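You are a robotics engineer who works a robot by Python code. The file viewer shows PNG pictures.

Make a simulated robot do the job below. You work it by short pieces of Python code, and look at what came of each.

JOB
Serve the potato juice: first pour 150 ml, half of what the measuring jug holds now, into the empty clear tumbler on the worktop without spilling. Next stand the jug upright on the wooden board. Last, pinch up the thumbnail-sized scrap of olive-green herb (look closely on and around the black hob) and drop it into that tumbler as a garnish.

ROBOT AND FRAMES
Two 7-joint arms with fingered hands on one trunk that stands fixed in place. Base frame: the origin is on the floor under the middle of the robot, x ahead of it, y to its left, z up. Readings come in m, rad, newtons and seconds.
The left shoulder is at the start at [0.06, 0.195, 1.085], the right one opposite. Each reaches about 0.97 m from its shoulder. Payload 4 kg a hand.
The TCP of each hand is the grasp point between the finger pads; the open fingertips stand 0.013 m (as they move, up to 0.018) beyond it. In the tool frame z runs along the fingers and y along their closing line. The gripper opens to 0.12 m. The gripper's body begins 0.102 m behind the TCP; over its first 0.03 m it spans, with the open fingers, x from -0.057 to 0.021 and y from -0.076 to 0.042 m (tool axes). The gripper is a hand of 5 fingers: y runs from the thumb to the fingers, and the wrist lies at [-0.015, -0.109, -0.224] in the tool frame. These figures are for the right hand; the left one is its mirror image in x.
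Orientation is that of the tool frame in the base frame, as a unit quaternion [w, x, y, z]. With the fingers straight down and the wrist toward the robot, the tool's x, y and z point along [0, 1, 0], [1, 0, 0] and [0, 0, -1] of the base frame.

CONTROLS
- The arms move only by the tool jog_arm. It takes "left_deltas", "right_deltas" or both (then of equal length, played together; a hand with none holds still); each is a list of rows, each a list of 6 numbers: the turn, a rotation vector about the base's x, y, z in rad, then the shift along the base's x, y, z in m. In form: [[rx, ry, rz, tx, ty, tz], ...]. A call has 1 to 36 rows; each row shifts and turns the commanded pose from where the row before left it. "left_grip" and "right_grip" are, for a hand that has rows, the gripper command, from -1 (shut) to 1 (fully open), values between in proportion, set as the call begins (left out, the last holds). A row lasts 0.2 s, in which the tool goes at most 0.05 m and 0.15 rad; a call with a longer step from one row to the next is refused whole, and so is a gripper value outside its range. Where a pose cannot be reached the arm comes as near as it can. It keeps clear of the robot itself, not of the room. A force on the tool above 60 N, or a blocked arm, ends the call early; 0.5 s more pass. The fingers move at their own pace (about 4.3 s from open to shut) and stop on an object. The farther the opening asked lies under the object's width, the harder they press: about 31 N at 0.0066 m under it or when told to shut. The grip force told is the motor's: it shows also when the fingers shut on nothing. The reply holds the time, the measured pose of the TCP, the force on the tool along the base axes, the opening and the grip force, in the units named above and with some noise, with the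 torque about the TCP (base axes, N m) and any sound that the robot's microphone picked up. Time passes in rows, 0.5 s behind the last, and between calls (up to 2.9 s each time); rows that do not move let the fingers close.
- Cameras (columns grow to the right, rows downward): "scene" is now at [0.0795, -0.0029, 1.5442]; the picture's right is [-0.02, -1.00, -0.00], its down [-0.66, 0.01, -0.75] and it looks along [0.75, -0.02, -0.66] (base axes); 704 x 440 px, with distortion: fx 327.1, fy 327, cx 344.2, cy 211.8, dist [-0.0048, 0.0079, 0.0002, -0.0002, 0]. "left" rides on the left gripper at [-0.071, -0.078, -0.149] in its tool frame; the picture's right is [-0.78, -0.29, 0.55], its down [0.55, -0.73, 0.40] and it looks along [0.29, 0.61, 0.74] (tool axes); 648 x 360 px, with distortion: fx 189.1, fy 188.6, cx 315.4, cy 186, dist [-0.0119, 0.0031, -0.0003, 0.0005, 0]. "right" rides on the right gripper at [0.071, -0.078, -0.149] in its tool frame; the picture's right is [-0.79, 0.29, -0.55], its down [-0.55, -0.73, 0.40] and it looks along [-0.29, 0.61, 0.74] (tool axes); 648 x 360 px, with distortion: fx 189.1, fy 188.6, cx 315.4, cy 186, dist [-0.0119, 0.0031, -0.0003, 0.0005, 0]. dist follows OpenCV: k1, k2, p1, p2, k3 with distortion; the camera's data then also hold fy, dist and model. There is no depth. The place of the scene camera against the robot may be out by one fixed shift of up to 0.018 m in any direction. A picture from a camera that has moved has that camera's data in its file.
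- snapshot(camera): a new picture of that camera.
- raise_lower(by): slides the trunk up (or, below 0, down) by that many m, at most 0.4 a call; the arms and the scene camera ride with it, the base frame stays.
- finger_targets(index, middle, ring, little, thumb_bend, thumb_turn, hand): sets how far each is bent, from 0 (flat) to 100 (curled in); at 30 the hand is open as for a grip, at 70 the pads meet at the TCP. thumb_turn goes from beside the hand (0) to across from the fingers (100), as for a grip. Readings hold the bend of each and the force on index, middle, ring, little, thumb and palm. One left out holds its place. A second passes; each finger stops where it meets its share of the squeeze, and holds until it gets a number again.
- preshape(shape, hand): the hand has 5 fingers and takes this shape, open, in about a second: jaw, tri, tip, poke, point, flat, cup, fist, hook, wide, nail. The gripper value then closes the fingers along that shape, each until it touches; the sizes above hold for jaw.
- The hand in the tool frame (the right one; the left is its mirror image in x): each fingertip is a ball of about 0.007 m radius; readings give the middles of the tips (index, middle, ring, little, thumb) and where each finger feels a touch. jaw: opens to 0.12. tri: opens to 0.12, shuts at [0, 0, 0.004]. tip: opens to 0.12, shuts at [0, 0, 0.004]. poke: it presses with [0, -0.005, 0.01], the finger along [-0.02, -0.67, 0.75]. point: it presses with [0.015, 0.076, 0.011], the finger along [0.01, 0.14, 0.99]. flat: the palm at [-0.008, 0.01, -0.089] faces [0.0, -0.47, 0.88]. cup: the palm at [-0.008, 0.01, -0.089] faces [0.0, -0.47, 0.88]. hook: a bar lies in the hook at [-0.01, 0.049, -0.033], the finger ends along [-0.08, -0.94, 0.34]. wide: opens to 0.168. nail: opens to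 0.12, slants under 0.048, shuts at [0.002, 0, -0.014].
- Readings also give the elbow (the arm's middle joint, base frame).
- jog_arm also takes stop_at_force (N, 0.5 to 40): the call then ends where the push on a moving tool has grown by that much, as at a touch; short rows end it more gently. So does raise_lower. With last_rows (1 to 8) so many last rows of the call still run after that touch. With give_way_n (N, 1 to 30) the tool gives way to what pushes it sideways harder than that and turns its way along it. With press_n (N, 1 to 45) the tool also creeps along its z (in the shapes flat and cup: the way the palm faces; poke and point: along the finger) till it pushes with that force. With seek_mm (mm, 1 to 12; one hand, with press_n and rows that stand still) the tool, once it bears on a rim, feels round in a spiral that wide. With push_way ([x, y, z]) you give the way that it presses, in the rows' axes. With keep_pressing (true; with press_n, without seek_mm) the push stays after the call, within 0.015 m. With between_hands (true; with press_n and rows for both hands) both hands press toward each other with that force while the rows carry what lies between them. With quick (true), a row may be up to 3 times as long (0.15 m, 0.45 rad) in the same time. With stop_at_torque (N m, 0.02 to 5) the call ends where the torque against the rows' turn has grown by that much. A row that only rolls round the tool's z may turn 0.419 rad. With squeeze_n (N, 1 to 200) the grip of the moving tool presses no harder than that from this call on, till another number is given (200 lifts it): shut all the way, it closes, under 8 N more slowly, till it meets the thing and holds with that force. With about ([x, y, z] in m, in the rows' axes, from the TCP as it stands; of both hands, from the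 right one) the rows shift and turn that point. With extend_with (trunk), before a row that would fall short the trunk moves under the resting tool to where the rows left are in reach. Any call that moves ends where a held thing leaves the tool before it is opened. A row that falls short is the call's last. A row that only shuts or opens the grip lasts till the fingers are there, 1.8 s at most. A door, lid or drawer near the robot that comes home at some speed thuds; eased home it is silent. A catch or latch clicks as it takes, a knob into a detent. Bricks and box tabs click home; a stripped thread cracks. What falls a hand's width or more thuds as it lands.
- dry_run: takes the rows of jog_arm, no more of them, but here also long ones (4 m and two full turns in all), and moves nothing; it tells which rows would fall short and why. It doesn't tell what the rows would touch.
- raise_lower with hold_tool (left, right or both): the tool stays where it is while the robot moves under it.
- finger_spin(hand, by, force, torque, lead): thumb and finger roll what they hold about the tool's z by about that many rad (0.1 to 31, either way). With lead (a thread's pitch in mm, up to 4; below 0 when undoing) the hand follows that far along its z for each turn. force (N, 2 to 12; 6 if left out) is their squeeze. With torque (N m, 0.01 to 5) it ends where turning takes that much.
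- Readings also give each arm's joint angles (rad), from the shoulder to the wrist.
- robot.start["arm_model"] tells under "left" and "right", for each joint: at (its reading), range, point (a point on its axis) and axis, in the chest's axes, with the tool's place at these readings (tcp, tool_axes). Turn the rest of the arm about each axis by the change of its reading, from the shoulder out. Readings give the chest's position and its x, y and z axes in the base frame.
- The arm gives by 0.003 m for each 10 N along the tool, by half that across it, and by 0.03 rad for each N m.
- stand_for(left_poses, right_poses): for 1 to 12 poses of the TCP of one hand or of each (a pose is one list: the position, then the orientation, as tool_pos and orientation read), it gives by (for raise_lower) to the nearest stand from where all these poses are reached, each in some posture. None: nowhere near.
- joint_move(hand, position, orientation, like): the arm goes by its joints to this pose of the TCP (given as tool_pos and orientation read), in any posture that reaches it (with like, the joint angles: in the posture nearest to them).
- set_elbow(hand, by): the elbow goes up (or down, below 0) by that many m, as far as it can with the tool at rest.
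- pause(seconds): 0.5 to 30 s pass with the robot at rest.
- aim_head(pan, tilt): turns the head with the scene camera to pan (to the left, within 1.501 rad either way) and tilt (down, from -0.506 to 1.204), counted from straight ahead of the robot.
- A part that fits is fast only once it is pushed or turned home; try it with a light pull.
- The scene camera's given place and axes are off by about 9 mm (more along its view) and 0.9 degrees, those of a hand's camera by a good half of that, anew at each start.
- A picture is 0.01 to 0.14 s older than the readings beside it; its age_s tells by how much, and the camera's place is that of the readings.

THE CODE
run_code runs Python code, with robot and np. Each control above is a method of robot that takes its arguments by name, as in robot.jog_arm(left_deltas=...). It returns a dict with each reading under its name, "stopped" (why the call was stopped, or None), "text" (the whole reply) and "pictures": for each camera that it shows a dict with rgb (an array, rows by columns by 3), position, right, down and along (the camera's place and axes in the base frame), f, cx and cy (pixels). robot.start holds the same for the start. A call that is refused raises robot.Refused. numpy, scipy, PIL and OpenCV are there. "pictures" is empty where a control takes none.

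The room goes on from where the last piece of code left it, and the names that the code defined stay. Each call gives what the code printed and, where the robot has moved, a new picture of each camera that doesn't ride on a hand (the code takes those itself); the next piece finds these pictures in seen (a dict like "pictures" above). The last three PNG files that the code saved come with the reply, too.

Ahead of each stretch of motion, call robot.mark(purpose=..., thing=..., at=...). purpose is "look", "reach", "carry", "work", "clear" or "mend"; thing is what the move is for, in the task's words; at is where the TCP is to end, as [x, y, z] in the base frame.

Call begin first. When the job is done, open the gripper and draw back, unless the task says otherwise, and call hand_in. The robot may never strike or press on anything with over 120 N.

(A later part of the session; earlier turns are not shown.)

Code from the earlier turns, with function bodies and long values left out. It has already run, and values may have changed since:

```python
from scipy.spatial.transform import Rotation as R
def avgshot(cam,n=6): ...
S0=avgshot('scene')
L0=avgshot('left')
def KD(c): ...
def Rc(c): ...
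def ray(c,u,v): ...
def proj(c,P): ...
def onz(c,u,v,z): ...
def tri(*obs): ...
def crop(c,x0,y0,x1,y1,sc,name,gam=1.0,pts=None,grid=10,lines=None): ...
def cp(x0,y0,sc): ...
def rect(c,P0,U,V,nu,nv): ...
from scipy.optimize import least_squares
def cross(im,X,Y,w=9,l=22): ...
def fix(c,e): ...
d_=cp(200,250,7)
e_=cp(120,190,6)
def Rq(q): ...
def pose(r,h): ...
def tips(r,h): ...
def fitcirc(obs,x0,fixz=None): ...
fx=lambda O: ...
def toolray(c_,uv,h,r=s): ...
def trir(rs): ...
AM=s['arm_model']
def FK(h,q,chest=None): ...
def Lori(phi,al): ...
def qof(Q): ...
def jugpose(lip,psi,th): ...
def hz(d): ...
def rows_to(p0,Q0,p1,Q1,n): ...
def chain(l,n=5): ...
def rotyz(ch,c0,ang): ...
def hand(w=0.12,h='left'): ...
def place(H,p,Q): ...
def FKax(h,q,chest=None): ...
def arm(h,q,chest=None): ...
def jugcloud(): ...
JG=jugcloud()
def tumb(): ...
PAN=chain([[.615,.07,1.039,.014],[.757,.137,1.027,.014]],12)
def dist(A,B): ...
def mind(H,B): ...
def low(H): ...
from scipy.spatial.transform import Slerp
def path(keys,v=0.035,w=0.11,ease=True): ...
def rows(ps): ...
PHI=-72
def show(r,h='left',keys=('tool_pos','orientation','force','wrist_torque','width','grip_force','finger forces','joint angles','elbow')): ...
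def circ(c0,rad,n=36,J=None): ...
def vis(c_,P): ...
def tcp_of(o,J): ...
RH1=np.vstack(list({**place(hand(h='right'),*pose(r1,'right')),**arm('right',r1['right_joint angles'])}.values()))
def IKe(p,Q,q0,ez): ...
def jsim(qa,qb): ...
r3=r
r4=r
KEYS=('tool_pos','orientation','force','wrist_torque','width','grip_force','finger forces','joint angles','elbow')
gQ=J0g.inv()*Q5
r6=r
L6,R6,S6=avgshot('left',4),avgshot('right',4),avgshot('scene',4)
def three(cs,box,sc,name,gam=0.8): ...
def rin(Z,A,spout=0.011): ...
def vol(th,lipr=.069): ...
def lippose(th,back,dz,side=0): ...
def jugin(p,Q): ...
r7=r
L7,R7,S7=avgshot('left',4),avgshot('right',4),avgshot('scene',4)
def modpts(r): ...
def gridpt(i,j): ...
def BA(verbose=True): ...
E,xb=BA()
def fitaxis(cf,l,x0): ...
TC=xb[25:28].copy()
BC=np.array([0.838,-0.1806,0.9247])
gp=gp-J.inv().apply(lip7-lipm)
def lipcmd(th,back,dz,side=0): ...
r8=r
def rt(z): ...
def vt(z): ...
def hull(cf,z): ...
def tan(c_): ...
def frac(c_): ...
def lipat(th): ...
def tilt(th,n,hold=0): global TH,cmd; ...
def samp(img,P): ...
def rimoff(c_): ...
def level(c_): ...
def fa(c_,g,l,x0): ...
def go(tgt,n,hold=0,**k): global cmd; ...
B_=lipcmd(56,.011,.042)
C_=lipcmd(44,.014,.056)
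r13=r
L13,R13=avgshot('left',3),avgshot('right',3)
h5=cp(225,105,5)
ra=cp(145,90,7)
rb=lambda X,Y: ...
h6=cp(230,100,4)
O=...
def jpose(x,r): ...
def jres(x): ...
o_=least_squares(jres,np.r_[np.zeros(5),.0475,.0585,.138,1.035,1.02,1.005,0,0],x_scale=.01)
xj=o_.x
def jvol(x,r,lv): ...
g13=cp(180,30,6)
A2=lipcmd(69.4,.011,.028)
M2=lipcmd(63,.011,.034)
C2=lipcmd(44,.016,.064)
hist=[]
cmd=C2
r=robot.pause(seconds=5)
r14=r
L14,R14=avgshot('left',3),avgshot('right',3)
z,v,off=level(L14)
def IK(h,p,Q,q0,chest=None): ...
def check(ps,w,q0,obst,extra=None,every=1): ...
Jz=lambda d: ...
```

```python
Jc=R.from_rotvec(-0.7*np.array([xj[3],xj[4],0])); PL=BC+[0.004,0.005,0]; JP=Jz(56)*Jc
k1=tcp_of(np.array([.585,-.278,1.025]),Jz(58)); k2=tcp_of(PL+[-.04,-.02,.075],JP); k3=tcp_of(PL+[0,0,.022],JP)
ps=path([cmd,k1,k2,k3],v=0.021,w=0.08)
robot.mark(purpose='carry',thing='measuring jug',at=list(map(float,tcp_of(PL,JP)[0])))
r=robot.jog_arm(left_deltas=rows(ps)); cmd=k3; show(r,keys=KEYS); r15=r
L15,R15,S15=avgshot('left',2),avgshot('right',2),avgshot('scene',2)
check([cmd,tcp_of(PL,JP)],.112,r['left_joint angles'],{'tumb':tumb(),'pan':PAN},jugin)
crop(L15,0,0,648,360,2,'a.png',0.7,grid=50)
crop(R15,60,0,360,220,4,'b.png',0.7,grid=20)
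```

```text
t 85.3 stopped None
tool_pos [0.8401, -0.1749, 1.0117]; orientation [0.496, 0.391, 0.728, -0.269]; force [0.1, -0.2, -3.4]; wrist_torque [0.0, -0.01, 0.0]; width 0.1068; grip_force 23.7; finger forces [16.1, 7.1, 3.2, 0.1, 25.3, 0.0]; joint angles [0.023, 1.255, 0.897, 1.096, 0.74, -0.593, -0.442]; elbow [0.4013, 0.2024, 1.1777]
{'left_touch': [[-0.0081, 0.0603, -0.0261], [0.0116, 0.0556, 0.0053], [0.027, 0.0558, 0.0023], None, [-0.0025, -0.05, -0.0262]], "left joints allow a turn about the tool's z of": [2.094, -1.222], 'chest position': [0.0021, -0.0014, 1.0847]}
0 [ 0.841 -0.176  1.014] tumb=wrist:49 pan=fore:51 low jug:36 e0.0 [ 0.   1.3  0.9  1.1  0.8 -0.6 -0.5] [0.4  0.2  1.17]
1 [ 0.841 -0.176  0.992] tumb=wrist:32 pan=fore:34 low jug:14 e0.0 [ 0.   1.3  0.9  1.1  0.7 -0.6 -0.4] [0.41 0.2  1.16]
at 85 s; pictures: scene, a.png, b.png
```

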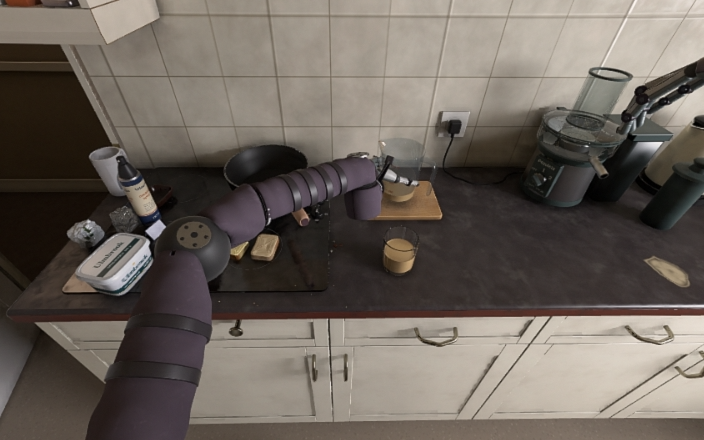

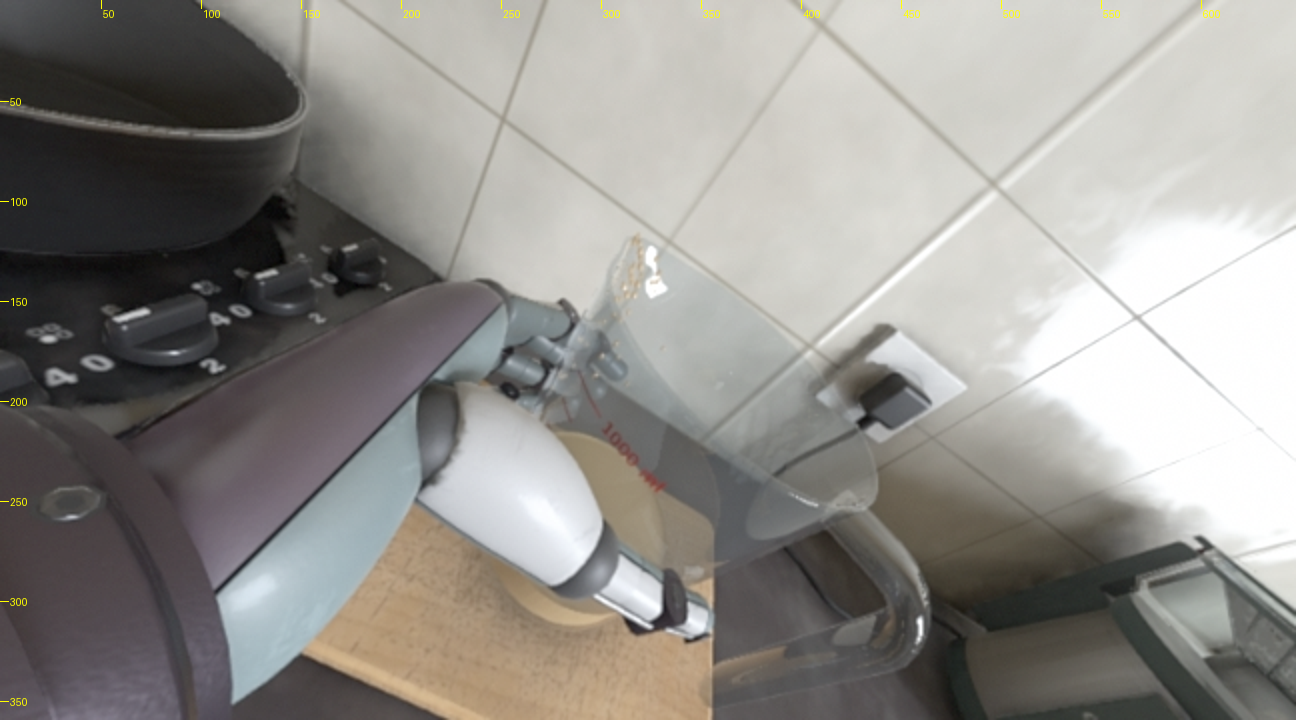

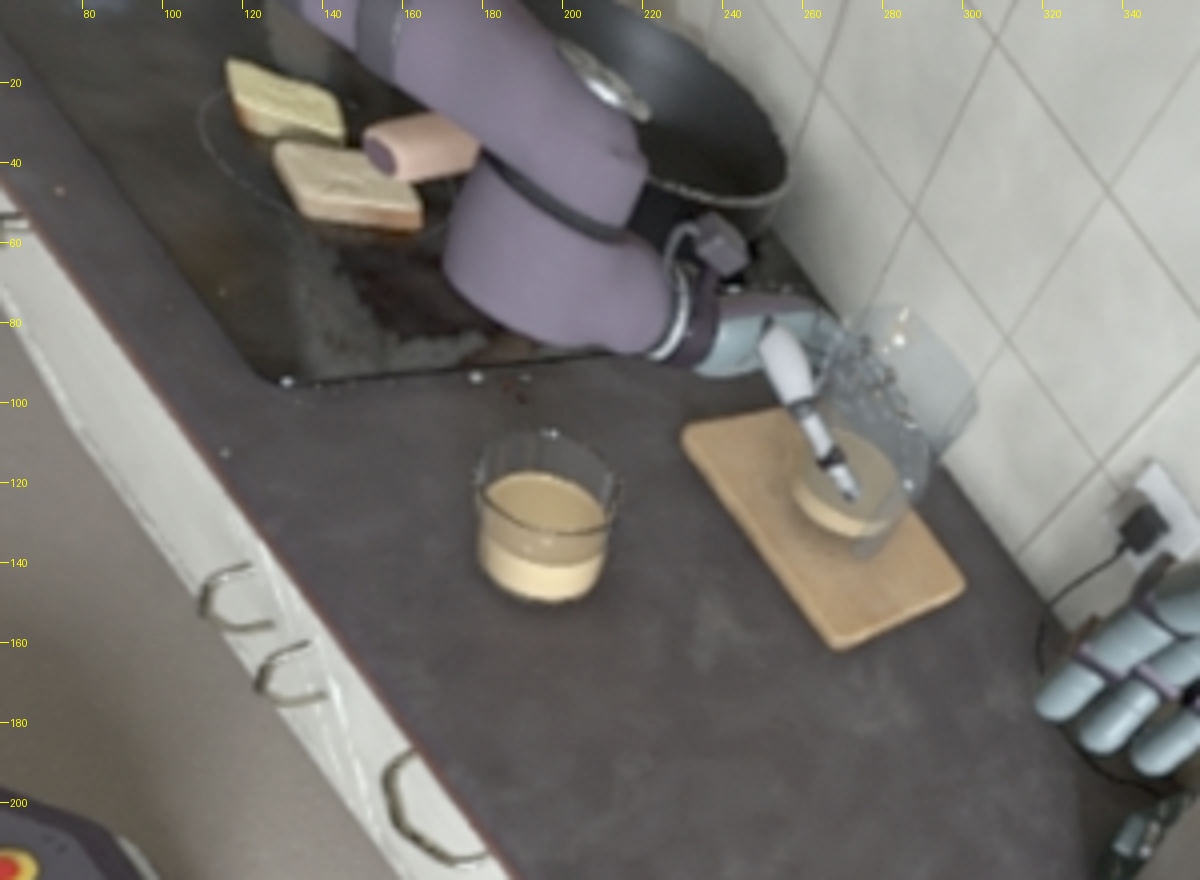

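```python
r=robot.jog_arm(left_deltas=[[0,0,0,0,0,-.004]]*3+[[0,0,0,0,0,-.0012]]*12,stop_at_force=3); show(r,keys=KEYS); r16=r
r=robot.pause(seconds=0.5); print(r['left_mean force'],r['left_tool_pos'],r['left_wrist_torque'])
L16=avgshot('left',2); R16=avgshot('right',2)
three([L15,L16],(230,100,480,360),3,'a.png')
crop(R16,60,0,360,220,4,'b.png',0.7,grid=20)
```

```text
t 88.4 stopped stopped in row 13 (left hand): the force on the tool changed by as much as was asked; the commanded pose now lies on the row's line, as far along as the tool got
tool_pos [0.8385, -0.1751, 0.9932]; orientation [0.496, 0.39, 0.728, -0.268]; force [-0.5, -0.1, -1.1]; wrist_torque [-0.01, -0.06, 0.0]; width 0.1068; grip_force 24.3; finger forces [16.1, 6.9, 3.0, 0.0, 25.2, 0.1]; joint angles [0.028, 1.281, 0.888, 1.105, 0.677, -0.599, -0.389]; elbow [0.4064, 0.2041, 1.1621]
{'left_touch': [[-0.0091, 0.0596, -0.0264], [0.0116, 0.0554, 0.0047], [0.0259, 0.0566, 0.0015], None, [-0.0033, -0.0496, -0.0259]], "left joints allow a turn about the tool's z of": [2.094, -1.396], 'chest position': [0.0019, -0.0014, 1.0846]}
[-0.45, -0.23, -2.06] [0.8385, -0.1751, 0.9931] [-0.06, -0.01, -0.02]
at 89 s; pictures: scene, a.png, b.png
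```

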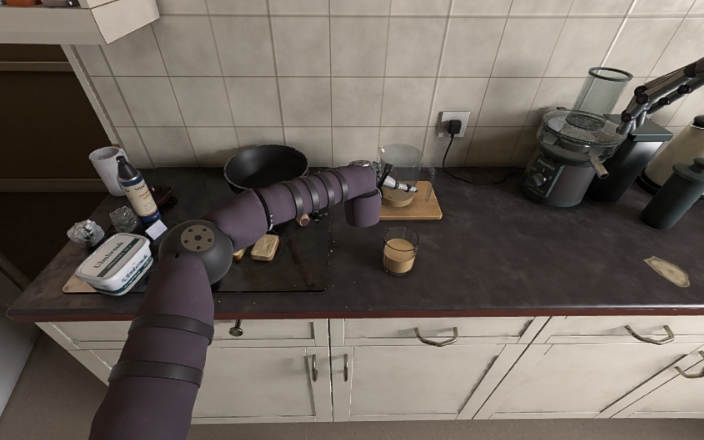

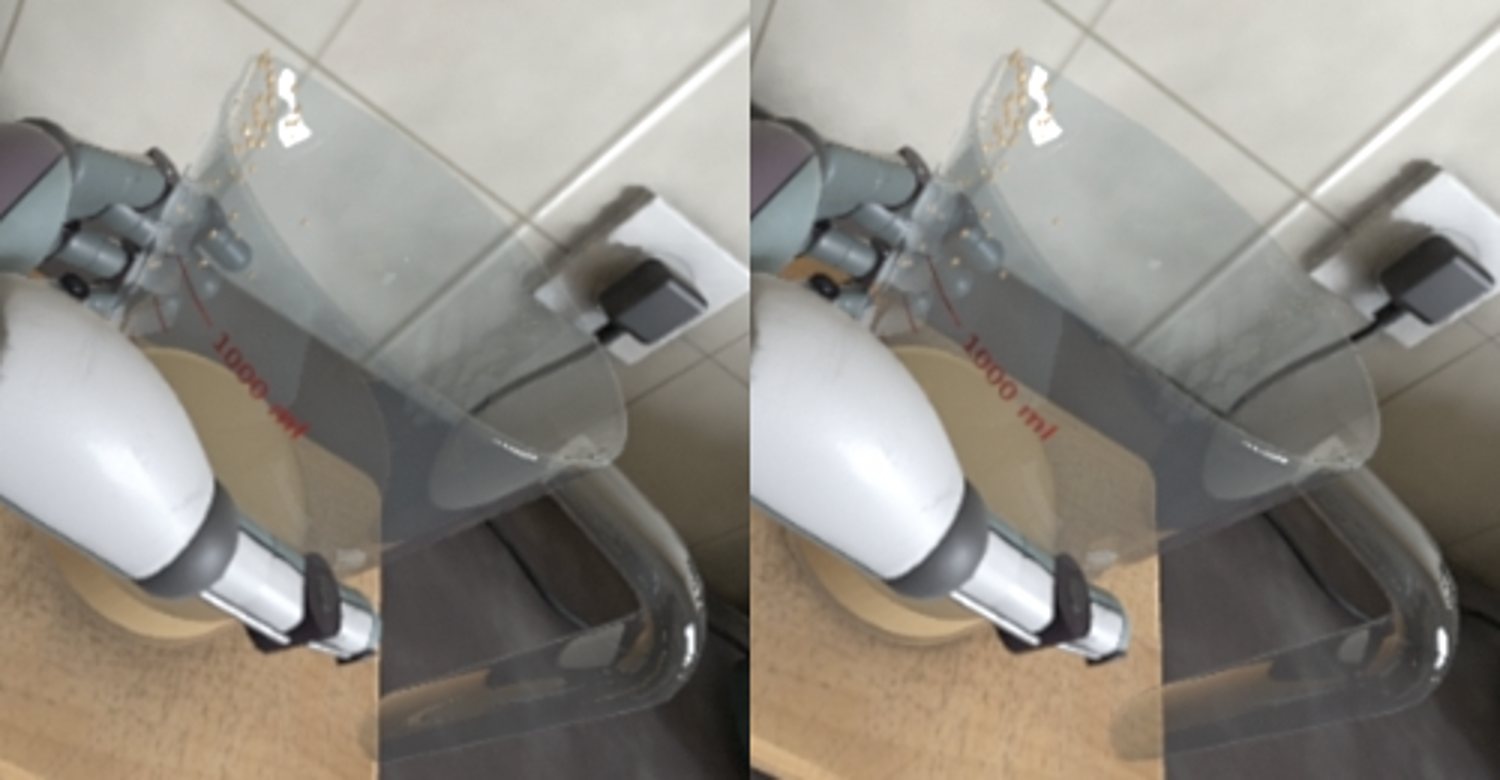

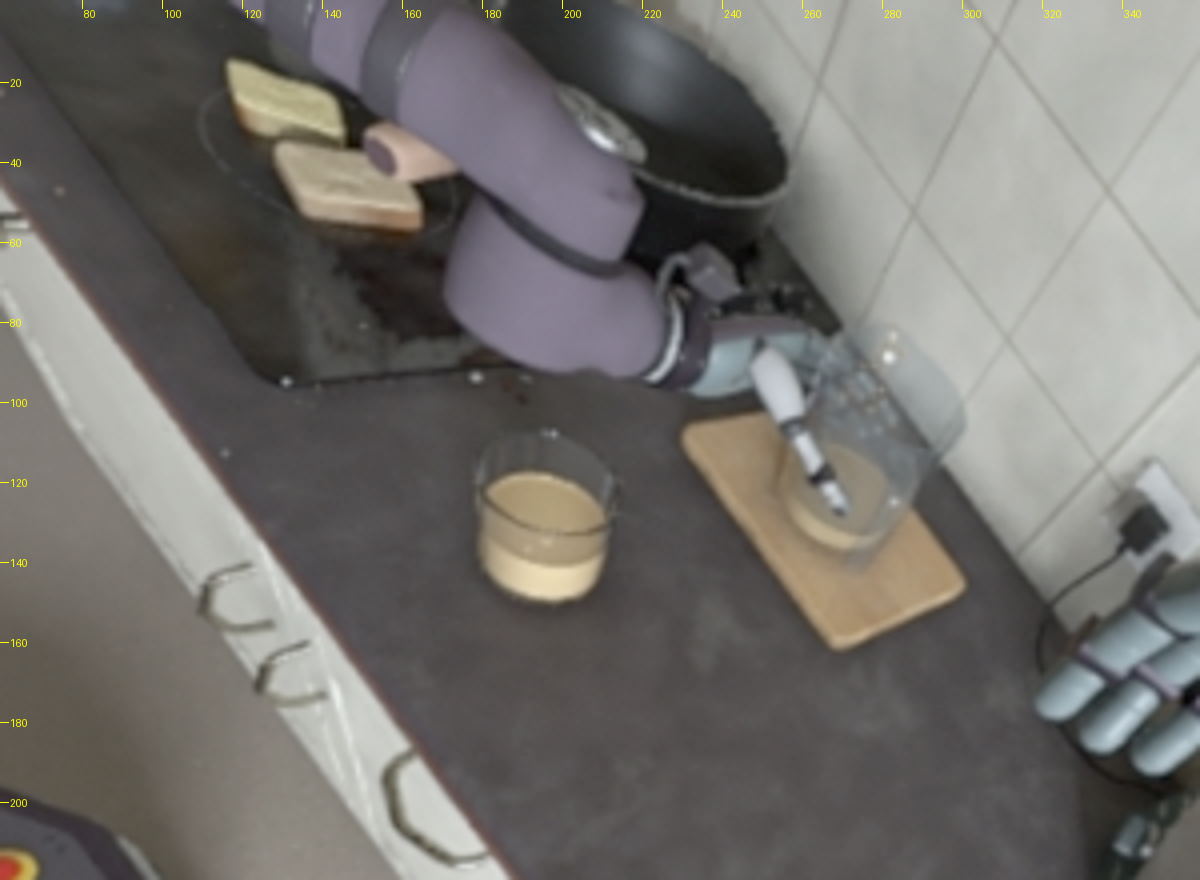

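```python
p16,Q16=pose(r16,'left'); PH2=PHI+56-40.5
robot.mark(purpose='clear',thing='measuring jug',at=list(map(float,p16-0.09*hz(PH2)+[0,0,.11])))
r=robot.jog_arm(left_deltas=[[0,0,0,0,0,-.0007]]+[[0.]*6]*8,left_grip=1); show(r,keys=KEYS+('fingertips',)); r17=r
Sf,Lf=fix(S0,E['S']),fix(L0,E['L'])
Sm=dict(S0); Sm['rgb']=avgshot('scene',6)['rgb']
crop(S0,60,140,200,305,7,'a.png',0.7)
crop(S0,160,248,186,272,30,'b.png',0.7,grid=5)
```

```text
t 91.8 stopped None
tool_pos [0.8387, -0.1752, 0.9928]; orientation [0.496, 0.389, 0.728, -0.269]; force [0.9, 0.6, -0.2]; wrist_torque [0.0, 0.02, -0.01]; width 0.1677; grip_force 0.0; finger forces [0.1, 0.0, 0.0, 0.1, 0.1, 0.0]; joint angles [0.028, 1.281, 0.888, 1.103, 0.681, -0.597, -0.391]; elbow [0.4064, 0.2041, 1.1621]; fingertips [[-0.0066, 0.0908, -0.0119], [0.0105, 0.091, -0.0125], [0.0281, 0.092, -0.0168], [0.0459, 0.0896, -0.0343], [-0.0006, -0.0898, -0.0148]]
{'left_mean force': [0.05, 0.04, -0.09], "left joints allow a turn about the tool's z of": [2.094, -1.396], 'chest position': [0.0018, -0.0014, 1.0847]}
at 92 s; pictures: scene, a.png, b.png
```

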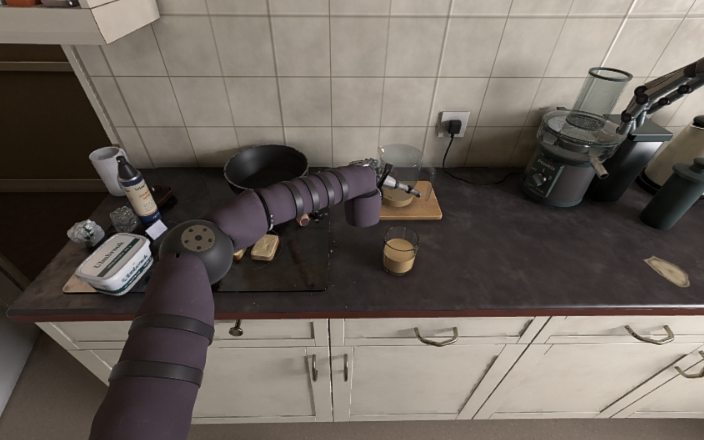

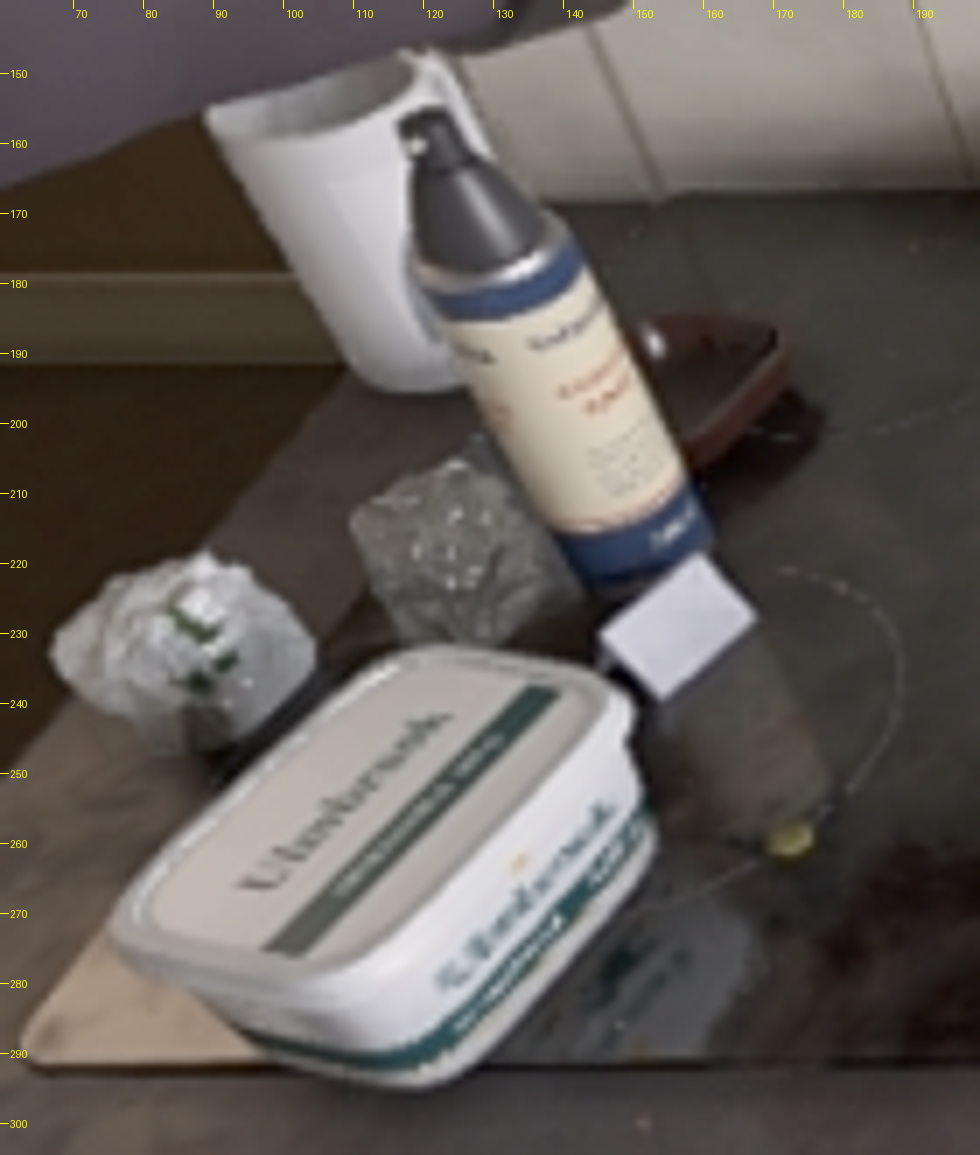

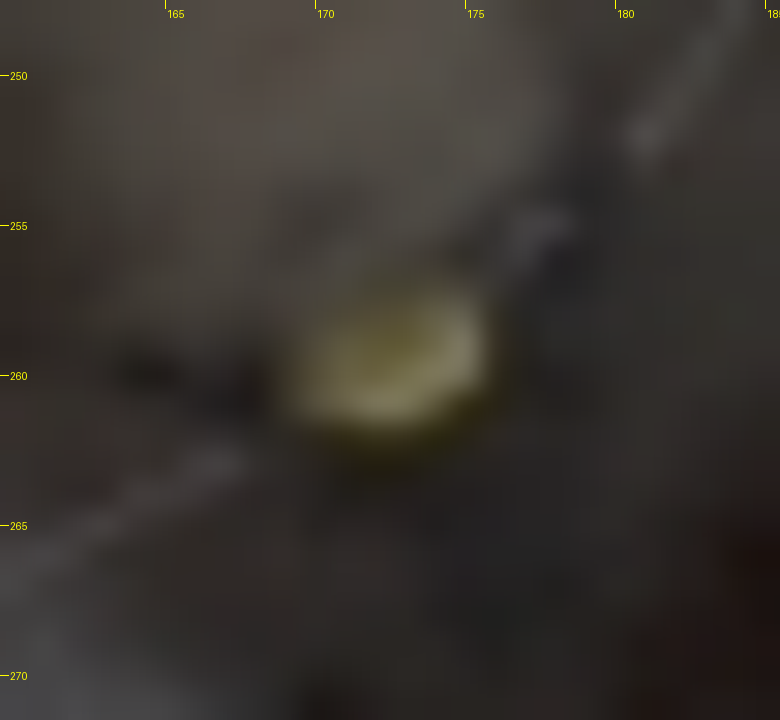

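```python
k7=cp(60,140,7)
lidc=tri((Sf,*k7(560,690)),(Lf,*d_(365,507))); print('stripe end',lidc); ZL=lidc[0][2]
lid=np.array([onz(Sf,*k7(*p),ZL) for p in[(430,647),(590,665),(632,705),(480,850),(345,972),(280,982),(130,945),(120,900)]]); print(lid)
print('bottom',[onz(Sf,*k7(*p),0.916) for p in[(655,860),(560,965),(440,1085)]])
print('can',onz(Sf,*k7(680,570),.916),'card',[onz(Sf,*k7(*p),0.919) for p in[(662,698),(758,617),(702,552)]])
print('card corner',tri((Sf,*k7(662,698)),(Lf,*d_(452,331))))
print('butter',[onz(Sf,*e_(*p),.93) for p in[(615,365),(680,285)]])
print('cabinet',tri((Sf,159.5,17),(Lf,73,114)),tri((Sf,104,44),(Lf,110,132)))
HB=np.array([0.607,0.3935,0.916])
TUB=np.vstack([chain([[*p[:2],z,0] for p in np.vstack([lid,lid[:1]])],10) for z in(ZL,ZL-.02,ZL-.04)])
CAN=chain([[.76,.52,.92,.028],[.76,.52,1.06,.028],[.76,.52,1.11,.012]],10)
BUT=chain([[.61,.26,.925,.02],[.645,.255,.925,.02]])
JB=np.vstack(list(place(JG,PL,Jz(56)).values()))
def down(yaw): return R.from_euler('z',yaw,degrees=True)*Rq([0,.70711,.70711,0])
print(robot.dry_run(left_deltas=[[0]*6])['text'][:20])
for yaw in(-30,-60):
    kk=[(p16,Q16),(p16-0.035*hz(PH2)+[0,0,.035],Q16),(p16-0.10*hz(PH2)+[-0.01,0,.14],Q16),(np.array([.68,.12,1.17]),Slerp([0,1],R.concatenate([Q16,down(yaw)]))(.55)),(HB+[0,-.03,.14],down(yaw))]
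    ps=path(kk,v=0.035,w=0.1); print(yaw,len(ps))
    check(ps,.168,r17['left_joint angles'],{'jug':JB,'tumb':tumb(),'pan':PAN,'tub':TUB,'can':CAN},None,2)
```

```text
stripe end (array([0.6176, 0.4507, 0.9843]), [0.0001, 0.0001])
[[0.6384 0.503  0.9843]
 [0.6292 0.4463 0.9843]
 [0.6106 0.4246 0.9843]
 [0.5495 0.4444 0.9843]
 [0.5039 0.4611 0.9843]
 [0.5005 0.4778 0.9843]
 [0.5146 0.5284 0.9843]
 [0.5316 0.5413 0.9843]]
bottom [array([0.6033, 0.4395, 0.916 ]), array([0.5589, 0.4517, 0.916 ]), array([0.5128, 0.4679, 0.916 ])]
can [0.7506 0.4915 0.916 ] card [array([0.6778, 0.4671, 0.919 ]), array([0.7205, 0.4487, 0.919 ]), array([0.7577, 0.4848, 0.919 ])]
card corner (array([0.6765, 0.4657, 0.9197]), [0.0007, 0.0007])
butter [array([0.6273, 0.2785, 0.93  ]), array([0.6726, 0.263 , 0.93  ])]
cabinet (array([0.9391, 0.3804, 1.3874]), [0.0226, 0.0226]) (array([1.1456, 0.6136, 1.31  ]), [0.0689, 0.0689])
every row is in reac
-30 25
0 [ 0.838 -0.175  0.993] jug=index:13 tumb=wrist:33 pan=fore:37 tub=fore:262 can=fore:388 low little:47 e0.0 [ 0.   1.3  0.9  1.1  0.7 -0.6 -0.4] [0.41 0.2  1.17]
2 [ 0.824 -0.153  1.018] jug=index:30 tumb=wrist:60 pan=wrist:52 tub=fore:257 can=fore:381 low little:72 e0.0 [ 0.1  1.2  0.9  1.2  0.7 -0.6 -0.4] [0.4  0.23 1.19]
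4 [ 0.798 -0.122  1.081] jug=middle:43 tumb=thumb:109 pan=wrist:70 tub=fore:274 can=fore:390 low upper:115 e0.0 [ 0.1  1.   0.9  1.4  0.9 -0.6 -0.4] [0.37 0.27 1.24]
6 [ 0.774 -0.093  1.133] jug=middle:91 tumb=thumb:139 pan=wrist:100 tub=fore:300 can=fore:407 low upper:115 e0.0 [ 0.2  0.9  1.   1.4  1.  -0.6 -0.5] [0.34 0.29 1.27]
8 [ 0.752 -0.054  1.147] jug=middle:131 tumb=thumb:146 pan=palm:110 tub=fore:317 can=fore:405 low upper:115 e0.0 [ 0.3  0.8  1.   1.5  1.3 -0.5 -0.9] [0.31 0.33 1.29]
10 [ 0.73  -0.008  1.158] jug=middle:172 tumb=thumb:166 pan=little:124 tub=fore:304 can=fore:373 low upper:115 e0.0 [ 0.5  0.8  1.1  1.5  1.7 -0.5 -1.5] [0.3  0.37 1.28]
12 [0.709 0.042 1.166] jug=index:211 tumb=thumb:203 pan=thumb:104 tub=fore:286 can=fore:339 low upper:115 e0.0 [ 0.7  0.8  1.3  1.5  1.9 -0.6 -2. ] [0.28 0.41 1.26]
14 [0.689 0.095 1.17 ] jug=index:249 tumb=thumb:251 pan=thumb:106 tub=fore:280 can=fore:313 low upper:115 e0.0 [ 0.8  0.8  1.5  1.4  2.  -0.8 -2.4] [0.27 0.43 1.24]
16 [0.67  0.148 1.167] jug=index:287 tumb=thumb:305 pan=middle:136 tub=fore:280 can=fore:295 low upper:115 e0.0 [ 0.9  0.9  1.6  1.4  2.1 -0.9 -2.7] [0.25 0.45 1.23]
18 [0.651 0.206 1.15 ] jug=index:324 tumb=index:353 pan=middle:131 tub=thumb:251 can=little:260 low upper:115 e0.0 [ 1.   0.9  1.6  1.4  2.1 -1.  -2.9] [0.24 0.47 1.22]
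20 [0.633 0.266 1.119] jug=index:366 tumb=index:373 pan=index:130 tub=fore:186 can=little:214 low upper:115 e1.8 [ 1.   1.3  2.   1.4  1.6 -1.5 -3. ] [0.27 0.48 1.11]
22 [0.616 0.329 1.079] jug=index:417 tumb=index:404 pan=index:151 tub=thumb:119 can=little:166 low upper:115 e6.8 [ 1.2  1.2  2.   1.6  1.6 -1.4 -3. ] [0.22 0.51 1.12]
24 [0.607 0.364 1.056] jug=index:448 tumb=index:425 pan=index:174 tub=thumb:85 can=little:139 low upper:115 e9.5 [ 1.2  1.1  1.9  1.7  1.6 -1.3 -3. ] [0.19 0.52 1.14]
-60 28
0 [ 0.838 -0.175  0.993] jug=index:13 tumb=wrist:33 pan=fore:37 tub=fore:262 can=fore:388 low little:47 e0.0 [ 0.   1.3  0.9  1.1  0.7 -0.6 -0.4] [0.41 0.2  1.17]
2 [ 0.824 -0.153  1.018] jug=index:30 tumb=wrist:60 pan=wrist:52 tub=fore:257 can=fore:381 low little:72 e0.0 [ 0.1  1.2  0.9  1.2  0.7 -0.6 -0.4] [0.4  0.23 1.19]
4 [ 0.798 -0.122  1.08 ] jug=middle:43 tumb=thumb:109 pan=wrist:70 tub=fore:274 can=fore:390 low upper:115 e0.0 [ 0.1  1.   0.9  1.4  0.9 -0.6 -0.4] [0.37 0.27 1.24]
6 [ 0.775 -0.094  1.132] jug=middle:91 tumb=thumb:138 pan=wrist:100 tub=fore:300 can=fore:406 low upper:115 e0.0 [ 0.2  0.9  1.   1.4  1.  -0.6 -0.5] [0.34 0.29 1.27]
8 [ 0.755 -0.06   1.145] jug=middle:123 tumb=thumb:142 pan=palm:104 tub=fore:317 can=fore:403 low upper:115 e0.0 [ 0.3  0.8  0.9  1.5  1.2 -0.4 -0.8] [0.32 0.32 1.29]
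10 [ 0.737 -0.025  1.155] jug=middle:154 tumb=thumb:156 pan=palm:119 tub=fore:293 can=fore:362 low upper:115 e0.0 [ 0.5  0.8  1.1  1.5  1.6 -0.4 -1.5] [0.3  0.37 1.28]
12 [0.721 0.013 1.162] jug=middle:183 tumb=thumb:182 pan=thumb:105 tub=fore:249 can=fore:317 low upper:115 e0.0 [ 0.7  0.9  1.3  1.5  1.9 -0.5 -2.1] [0.3  0.41 1.23]
14 [0.705 0.053 1.167] jug=index:211 tumb=thumb:220 pan=thumb:92 tub=fore:225 can=fore:282 low upper:115 e0.0 [ 0.8  1.   1.5  1.4  2.  -0.7 -2.5] [0.3  0.43 1.2 ]
16 [0.689 0.096 1.17 ] jug=index:237 tumb=thumb:266 pan=thumb:106 tub=fore:216 can=fore:258 low upper:115 e0.0 [ 0.8  1.1  1.6  1.3  2.1 -0.8 -2.8] [0.29 0.44 1.18]
18 [0.672 0.141 1.168] jug=index:266 tumb=index:317 pan=thumb:140 tub=fore:132 can=fore:243 low fore:111 e0.0 [ 0.7  1.4  2.1  1.2  1.6 -1.4 -3. ] [0.34 0.41 1.09]
20 [0.656 0.191 1.154] jug=index:295 tumb=index:323 pan=middle:129 tub=fore:138 can=fore:263 low fore:101 e5.0 [ 0.8  1.4  2.2  1.4  1.6 -1.5 -3. ] [0.32 0.44 1.08]
22 [0.64  0.245 1.129] jug=index:330 tumb=index:333 pan=middle:118 tub=fore:155 can=palm:230 low fore:98 e10.5 [ 0.9  1.4  2.1  1.5  1.6 -1.5 -3. ] [0.29 0.46 1.08]
24 [0.623 0.302 1.095] jug=index:374 tumb=index:354 pan=index:123 tub=thumb:122 can=palm:194 low fore:104 e16.3 [ 1.   1.3  2.1  1.7  1.6 -1.5 -3. ] [0.26 0.49 1.08]
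26 [0.61  0.353 1.063] jug=index:421 tumb=index:382 pan=index:152 tub=thumb:81 can=palm:165 low upper:115 e21.2 [ 1.2  1.2  1.9  1.8  1.6 -1.3 -3. ] [0.21 0.51 1.13]
27 [0.607 0.364 1.056] jug=middle:431 tumb=index:389 pan=index:161 tub=thumb:75 can=palm:159 low upper:115 e22.2 [ 1.3  1.1  1.8  1.9  1.6 -1.2 -3. ] [0.19 0.52 1.16]
at 92 s; pictures: scene
```

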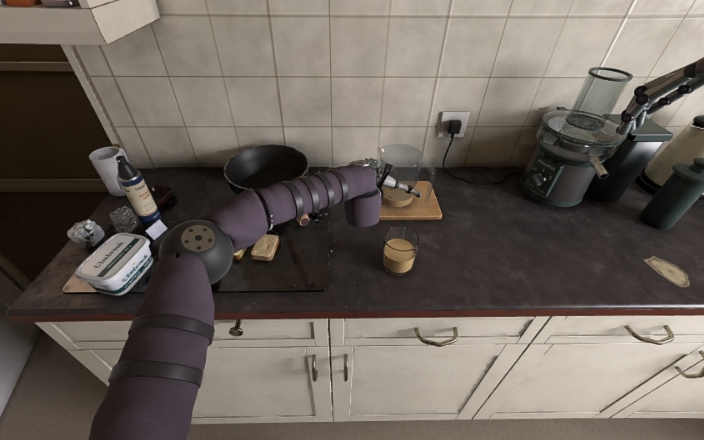

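```python
ret=p16-0.10*hz(PH2)+[-0.015,0.02,.17]
psR=path([(p16,Q16),(p16-0.035*hz(PH2)+[0,0,.035],Q16),(ret,Q16)],v=0.035)
OB={'jug':JB,'tumb':tumb(),'pan':PAN,'tub':TUB,'can':CAN}
qa=check(psR,.168,r17['left_joint angles'],OB,None,2)
YAW=-45; above=HB+[0,-.015,.13]
def jsim(qa,qb,w=.168):
    for t in np.linspace(0,1,11):
        q=qa+(qb-qa)*t; p,Q,P=FK('left',q); H={**place(hand(w),p,Q),**arm('left',q)}
        print('   ',round(t,1),p.round(3),' '.join(f"{k}={mind(H,B)}" for k,B in OB.items()),'low',low(H))
for ez in(1.36,):
    qb=IKe(above,down(YAW),np.array([0.2,.7,.3,1.8,-.6,.8,0.]),ez); print(ez,qb.round(2),FK('left',qb)[2][3]); jsim(qa,qb)
    ps=path([(above,down(YAW)),(HB+[0,0,.01],down(YAW))])+path([(HB+[0,0,.01],down(YAW)),(HB+[0,-.03,.14],down(YAW)),(np.array([.56,.1,1.13]),down(YAW)),(TC+[0,0,.06],down(YAW)),(TC+[0,0,.02],down(YAW))])
    check(ps,.03,qb,OB,None,4)
```

```text
0 [ 0.838 -0.175  0.993] jug=index:13 tumb=wrist:33 pan=fore:37 tub=fore:262 can=fore:388 low little:47 e0.0 [ 0.   1.3  0.9  1.1  0.7 -0.6 -0.4] [0.41 0.2  1.17]
2 [ 0.826 -0.156  1.015] jug=index:29 tumb=wrist:56 pan=wrist:52 tub=fore:257 can=fore:381 low little:69 e0.0 [ 0.1  1.2  0.9  1.2  0.7 -0.6 -0.4] [0.4  0.23 1.19]
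4 [ 0.805 -0.125  1.06 ] jug=index:38 tumb=wrist:101 pan=wrist:57 tub=fore:265 can=fore:382 low little:114 e0.0 [ 0.1  1.1  0.9  1.3  0.8 -0.6 -0.4] [0.38 0.26 1.22]
6 [ 0.785 -0.096  1.109] jug=middle:76 tumb=thumb:123 pan=wrist:80 tub=fore:287 can=fore:395 low upper:115 e0.0 [ 0.2  0.9  1.   1.4  0.9 -0.6 -0.5] [0.35 0.29 1.26]
8 [ 0.771 -0.076  1.154] jug=middle:118 tumb=thumb:158 pan=palm:111 tub=fore:311 can=fore:412 low upper:115 e0.0 [ 0.2  0.8  1.   1.4  1.1 -0.6 -0.6] [0.33 0.31 1.29]
9 [ 0.768 -0.072  1.163] jug=middle:128 tumb=thumb:167 pan=palm:118 tub=fore:316 can=fore:415 low upper:115 e0.0 [ 0.3  0.8  1.   1.5  1.1 -0.6 -0.6] [0.33 0.31 1.29]
1.36 [ 0.49  0.37  0.31  1.42  0.13  0.96 -1.14] [0.2068 0.3639 1.36  ]
    0.0 [ 0.768 -0.072  1.167] jug=ring:130 tumb=thumb:171 pan=palm:122 tub=fore:316 can=fore:415 low upper:115
    0.1 [ 0.78  -0.046  1.17 ] jug=thumb:140 tumb=thumb:169 pan=wrist:119 tub=fore:321 can=fore:403 low upper:115
    0.2 [ 0.786 -0.018  1.168] jug=thumb:148 tumb=thumb:170 pan=wrist:118 tub=fore:321 can=fore:385 low upper:115
    0.3 [0.785 0.014 1.159] jug=thumb:169 tumb=thumb:180 pan=thumb:112 tub=wrist:300 can=wrist:349 low upper:115
    0.4 [0.78  0.049 1.145] jug=thumb:206 tumb=thumb:202 pan=thumb:67 tub=wrist:270 can=wrist:310 low upper:115
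    0.5 [0.769 0.091 1.127] jug=index:222 tumb=thumb:237 pan=thumb:33 tub=wrist:246 can=wrist:274 low upper:115
    0.6 [0.751 0.139 1.107] jug=index:242 tumb=thumb:284 pan=thumb:54 tub=wrist:227 can=wrist:242 low upper:115
    0.7 [0.727 0.192 1.086] jug=index:273 tumb=index:337 pan=index:93 tub=thumb:199 can=wrist:214 low upper:115
    0.8 [0.696 0.251 1.068] jug=index:319 tumb=index:350 pan=index:78 tub=thumb:130 can=palm:187 low upper:115
    0.9 [0.656 0.314 1.054] jug=index:379 tumb=index:377 pan=index:111 tub=thumb:78 can=palm:161 low upper:115
    1.0 [0.607 0.378 1.046] jug=index:450 tumb=index:418 pan=index:176 tub=thumb:65 can=little:140 low upper:115
0 [0.607 0.378 1.046] jug=middle:490 tumb=index:450 pan=middle:220 tub=thumb:56 can=little:129 low upper:115 e0.0 [ 0.5  0.4  0.3  1.4  0.1  1.  -1.1] [0.21 0.36 1.36]
4 [0.607 0.39  0.957] jug=middle:504 tumb=index:454 pan=middle:226 tub=thumb:17 can=palm:114 low index:27 e0.0 [ 0.6  0.5  0.3  1.5  0.2  0.8 -1.3] [0.23 0.38 1.34]
8 [0.607 0.393 0.94 ] jug=middle:509 tumb=index:457 pan=middle:232 tub=thumb:13 can=palm:112 low index:11 e0.0 [ 0.6  0.5  0.3  1.5  0.2  0.8 -1.3] [0.23 0.39 1.33]
12 [0.607 0.363 1.057] jug=middle:476 tumb=index:436 pan=middle:209 tub=thumb:74 can=little:143 low upper:115 e0.0 [ 0.5  0.3  0.3  1.4  0.1  1.  -1.1] [0.2  0.36 1.37]
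16 [0.584 0.255 1.108] jug=middle:394 tumb=index:346 pan=middle:144 tub=thumb:190 can=little:254 low upper:115 e0.0 [ 0.3  0.2  0.4  1.6  0.   0.9 -0.8] [0.16 0.33 1.4 ]
20 [0.56  0.106 1.13 ] jug=middle:295 tumb=index:221 pan=middle:70 tub=thumb:333 can=little:402 low upper:115 e0.0 [ 0.   0.2  0.4  1.8 -0.2  0.7 -0.4] [0.15 0.3  1.41]
24 [ 0.578 -0.052  1.112] jug=middle:187 tumb=index:97 pan=thumb:115 tub=upper:443 can=wrist:529 low upper:115 e0.0 [-0.3  0.4  0.4  1.7 -0.5  0.7  0.1] [0.22 0.24 1.4 ]
28 [ 0.595 -0.146  1.06 ] jug=ring:129 tumb=middle:42 pan=thumb:184 tub=upper:438 can=fore:565 low upper:115 e0.0 [-0.5  0.6  0.3  1.6 -0.6  0.6  0.3] [0.26 0.18 1.37]
30 [ 0.595 -0.146  1.022] jug=ring:126 tumb=ring:7 pan=wrist:165 tub=upper:437 can=fore:560 low index:93 e0.0 [-0.5  0.6  0.2  1.7 -0.7  0.5  0.3] [0.27 0.17 1.37]
at 92 s; pictures: none, as the robot has not moved
```

```python
ret=p16-0.085*hz(PH2)+[-0.01,0.01,.12]
psR=path([(p16,Q16),(p16-0.035*hz(PH2)+[0,0,.035],Q16),(ret,Q16)],v=0.03)
robot.mark(purpose='clear',thing='measuring jug',at=list(map(float,ret)))
r=robot.jog_arm(left_deltas=rows(psR)); print(r['stopped'],r['left_tool_pos'],r['left_force'])
robot.mark(purpose='reach',thing='scrap of olive-green herb',at=list(map(float,HB)))
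r=robot.preshape(shape='nail',hand='left'); print(r['left_fingertips'],r['left_width'])
gv=lambda w:2*w/0.12-1
pc,Qc=pose(r,'left')
r=robot.jog_arm(left_deltas=rows(path([(pc,Qc),(np.array([.72,0.01,1.2]),Qc)],v=0.035)),left_grip=gv(0.03)); show(r,keys=KEYS+('fingertips',))
qa=np.array(r['left_joint angles'])
above=HB+[0,-.015,.115]
qb=IKe(above,down(YAW),np.array([0.2,.7,.3,1.8,-.6,.8,0.]),1.36)
OB['pan']=np.vstack([PAN,np.c_[circ([.865,.19,1.025],.12),np.zeros(36)]])
jsim(qa,qb,.06)
```

```text
None [0.7826, -0.0954, 1.1148] [-0.3, -0.6, 0.5]
[[0.0001, 0.0665, 0.0051], [0.0096, -0.0056, -0.0501], [0.0244, -0.0103, -0.0625], [0.0379, -0.0114, -0.0688], [0.0, -0.0678, 0.0006]] 0.1197
t 96.8 stopped None
tool_pos [0.72, 0.0107, 1.2007]; orientation [0.496, 0.389, 0.728, -0.269]; force [0.4, 0.2, 0.5]; wrist_torque [0.0, 0.01, 0.0]; width 0.0286; grip_force 0.1; finger forces [0.0, 0.0, 0.1, 0.1, 0.0, 0.0]; joint angles [0.487, 0.517, 1.014, 1.653, 1.292, -0.414, -0.613]; elbow [0.2454, 0.3542, 1.3429]; fingertips [[-0.0019, 0.0193, -0.0141], [0.0086, -0.0087, -0.0569], [0.0232, -0.0096, -0.0659], [0.0368, -0.0103, -0.0743], [-0.001, -0.0211, -0.0146]]
{"left joints allow a turn about the tool's z of": [4.363, -5.585], 'chest position': [0.0022, -0.0006, 1.0853]}
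    0.0 [0.718 0.011 1.202] jug=ring:195 tumb=thumb:225 pan=little:125 tub=fore:367 can=palm:395 low upper:115
    0.1 [0.731 0.03  1.196] jug=thumb:200 tumb=thumb:229 pan=little:127 tub=wrist:343 can=palm:372 low upper:115
    0.2 [0.738 0.052 1.185] jug=thumb:205 tumb=thumb:233 pan=little:123 tub=wrist:313 can=palm:350 low upper:115
    0.3 [0.74  0.076 1.17 ] jug=thumb:219 tumb=thumb:240 pan=thumb:107 tub=wrist:285 can=palm:324 low upper:115
    0.4 [0.737 0.104 1.15 ] jug=index:232 tumb=thumb:252 pan=thumb:77 tub=wrist:260 can=wrist:294 low upper:115
    0.5 [0.73  0.137 1.128] jug=index:252 tumb=thumb:272 pan=thumb:55 tub=wrist:238 can=wrist:264 low upper:115
    0.6 [0.717 0.175 1.104] jug=index:282 tumb=thumb:301 pan=thumb:62 tub=wrist:218 can=palm:235 low upper:115
    0.7 [0.699 0.219 1.081] jug=index:323 tumb=index:329 pan=middle:52 tub=wrist:196 can=palm:206 low upper:115
    0.8 [0.675 0.268 1.059] jug=index:373 tumb=index:359 pan=ring:49 tub=thumb:148 can=palm:180 low upper:115
    0.9 [0.644 0.322 1.042] jug=middle:428 tumb=index:398 pan=middle:82 tub=thumb:85 can=little:156 low thumb:110
    1.0 [0.607 0.378 1.031] jug=middle:483 tumb=index:442 pan=middle:137 tub=thumb:40 can=little:129 low index:101
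at 97 s; pictures: scene
```

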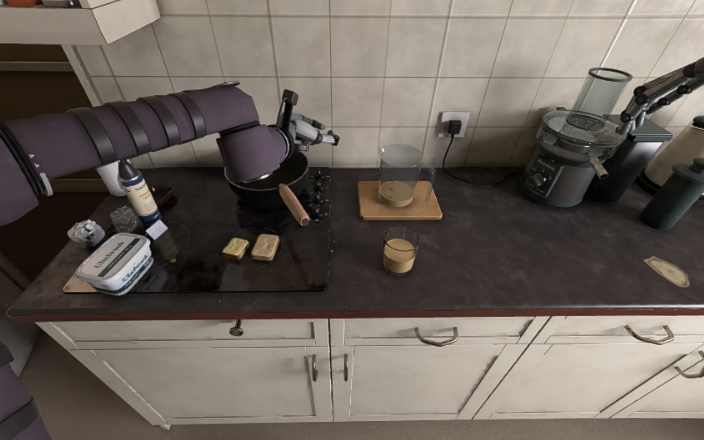

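```python
r18=r; S18=avgshot('scene',6); L18=avgshot('left',3)
r=robot.joint_move(hand='left',position=list(map(float,above)),orientation=qof(down(YAW)),like=list(map(float,qb))); show(r,keys=KEYS+('fingertips',)); r19=r
L19,S19=avgshot('left',6),avgshot('scene',6)
cf=fix(L19,E['L']); print(proj(cf,HB))
crop(L19,0,0,648,360,2,'a.png',0.7,proj(cf,np.vstack([tips(r,'left'),lid])),grid=50)
crop(S19,60,110,240,300,6,'b.png',0.7,proj(fix(S19,E['S']),tips(r,'left')))
crop(S18,100,140,460,320,4,'c.png',0.6,grid=20)
```

```text
t 100.0 stopped None
tool_pos [0.6071, 0.3772, 1.031]; orientation [0.0, 0.923, 0.384, -0.001]; force [0.4, -0.1, -0.1]; wrist_torque [0.01, 0.0, -0.02]; width 0.0301; grip_force 0.1; finger forces [0.0, 0.0, 0.0, 0.1, 0.0, 0.0]; joint angles [0.412, 0.372, 0.195, 1.44, 0.194, 0.944, -1.19]; elbow [0.2097, 0.3557, 1.3607]; fingertips [[-0.002, 0.0221, -0.0127], [0.0084, -0.007, -0.0564], [0.0241, -0.0092, -0.0651], [0.037, -0.0117, -0.073], [-0.0011, -0.0232, -0.0148]]
{'chest position': [0.0021, -0.0001, 1.0852]}
[[359.0918 262.008 ]]
at 100 s; pictures: scene, a.png, b.png, c.png
```

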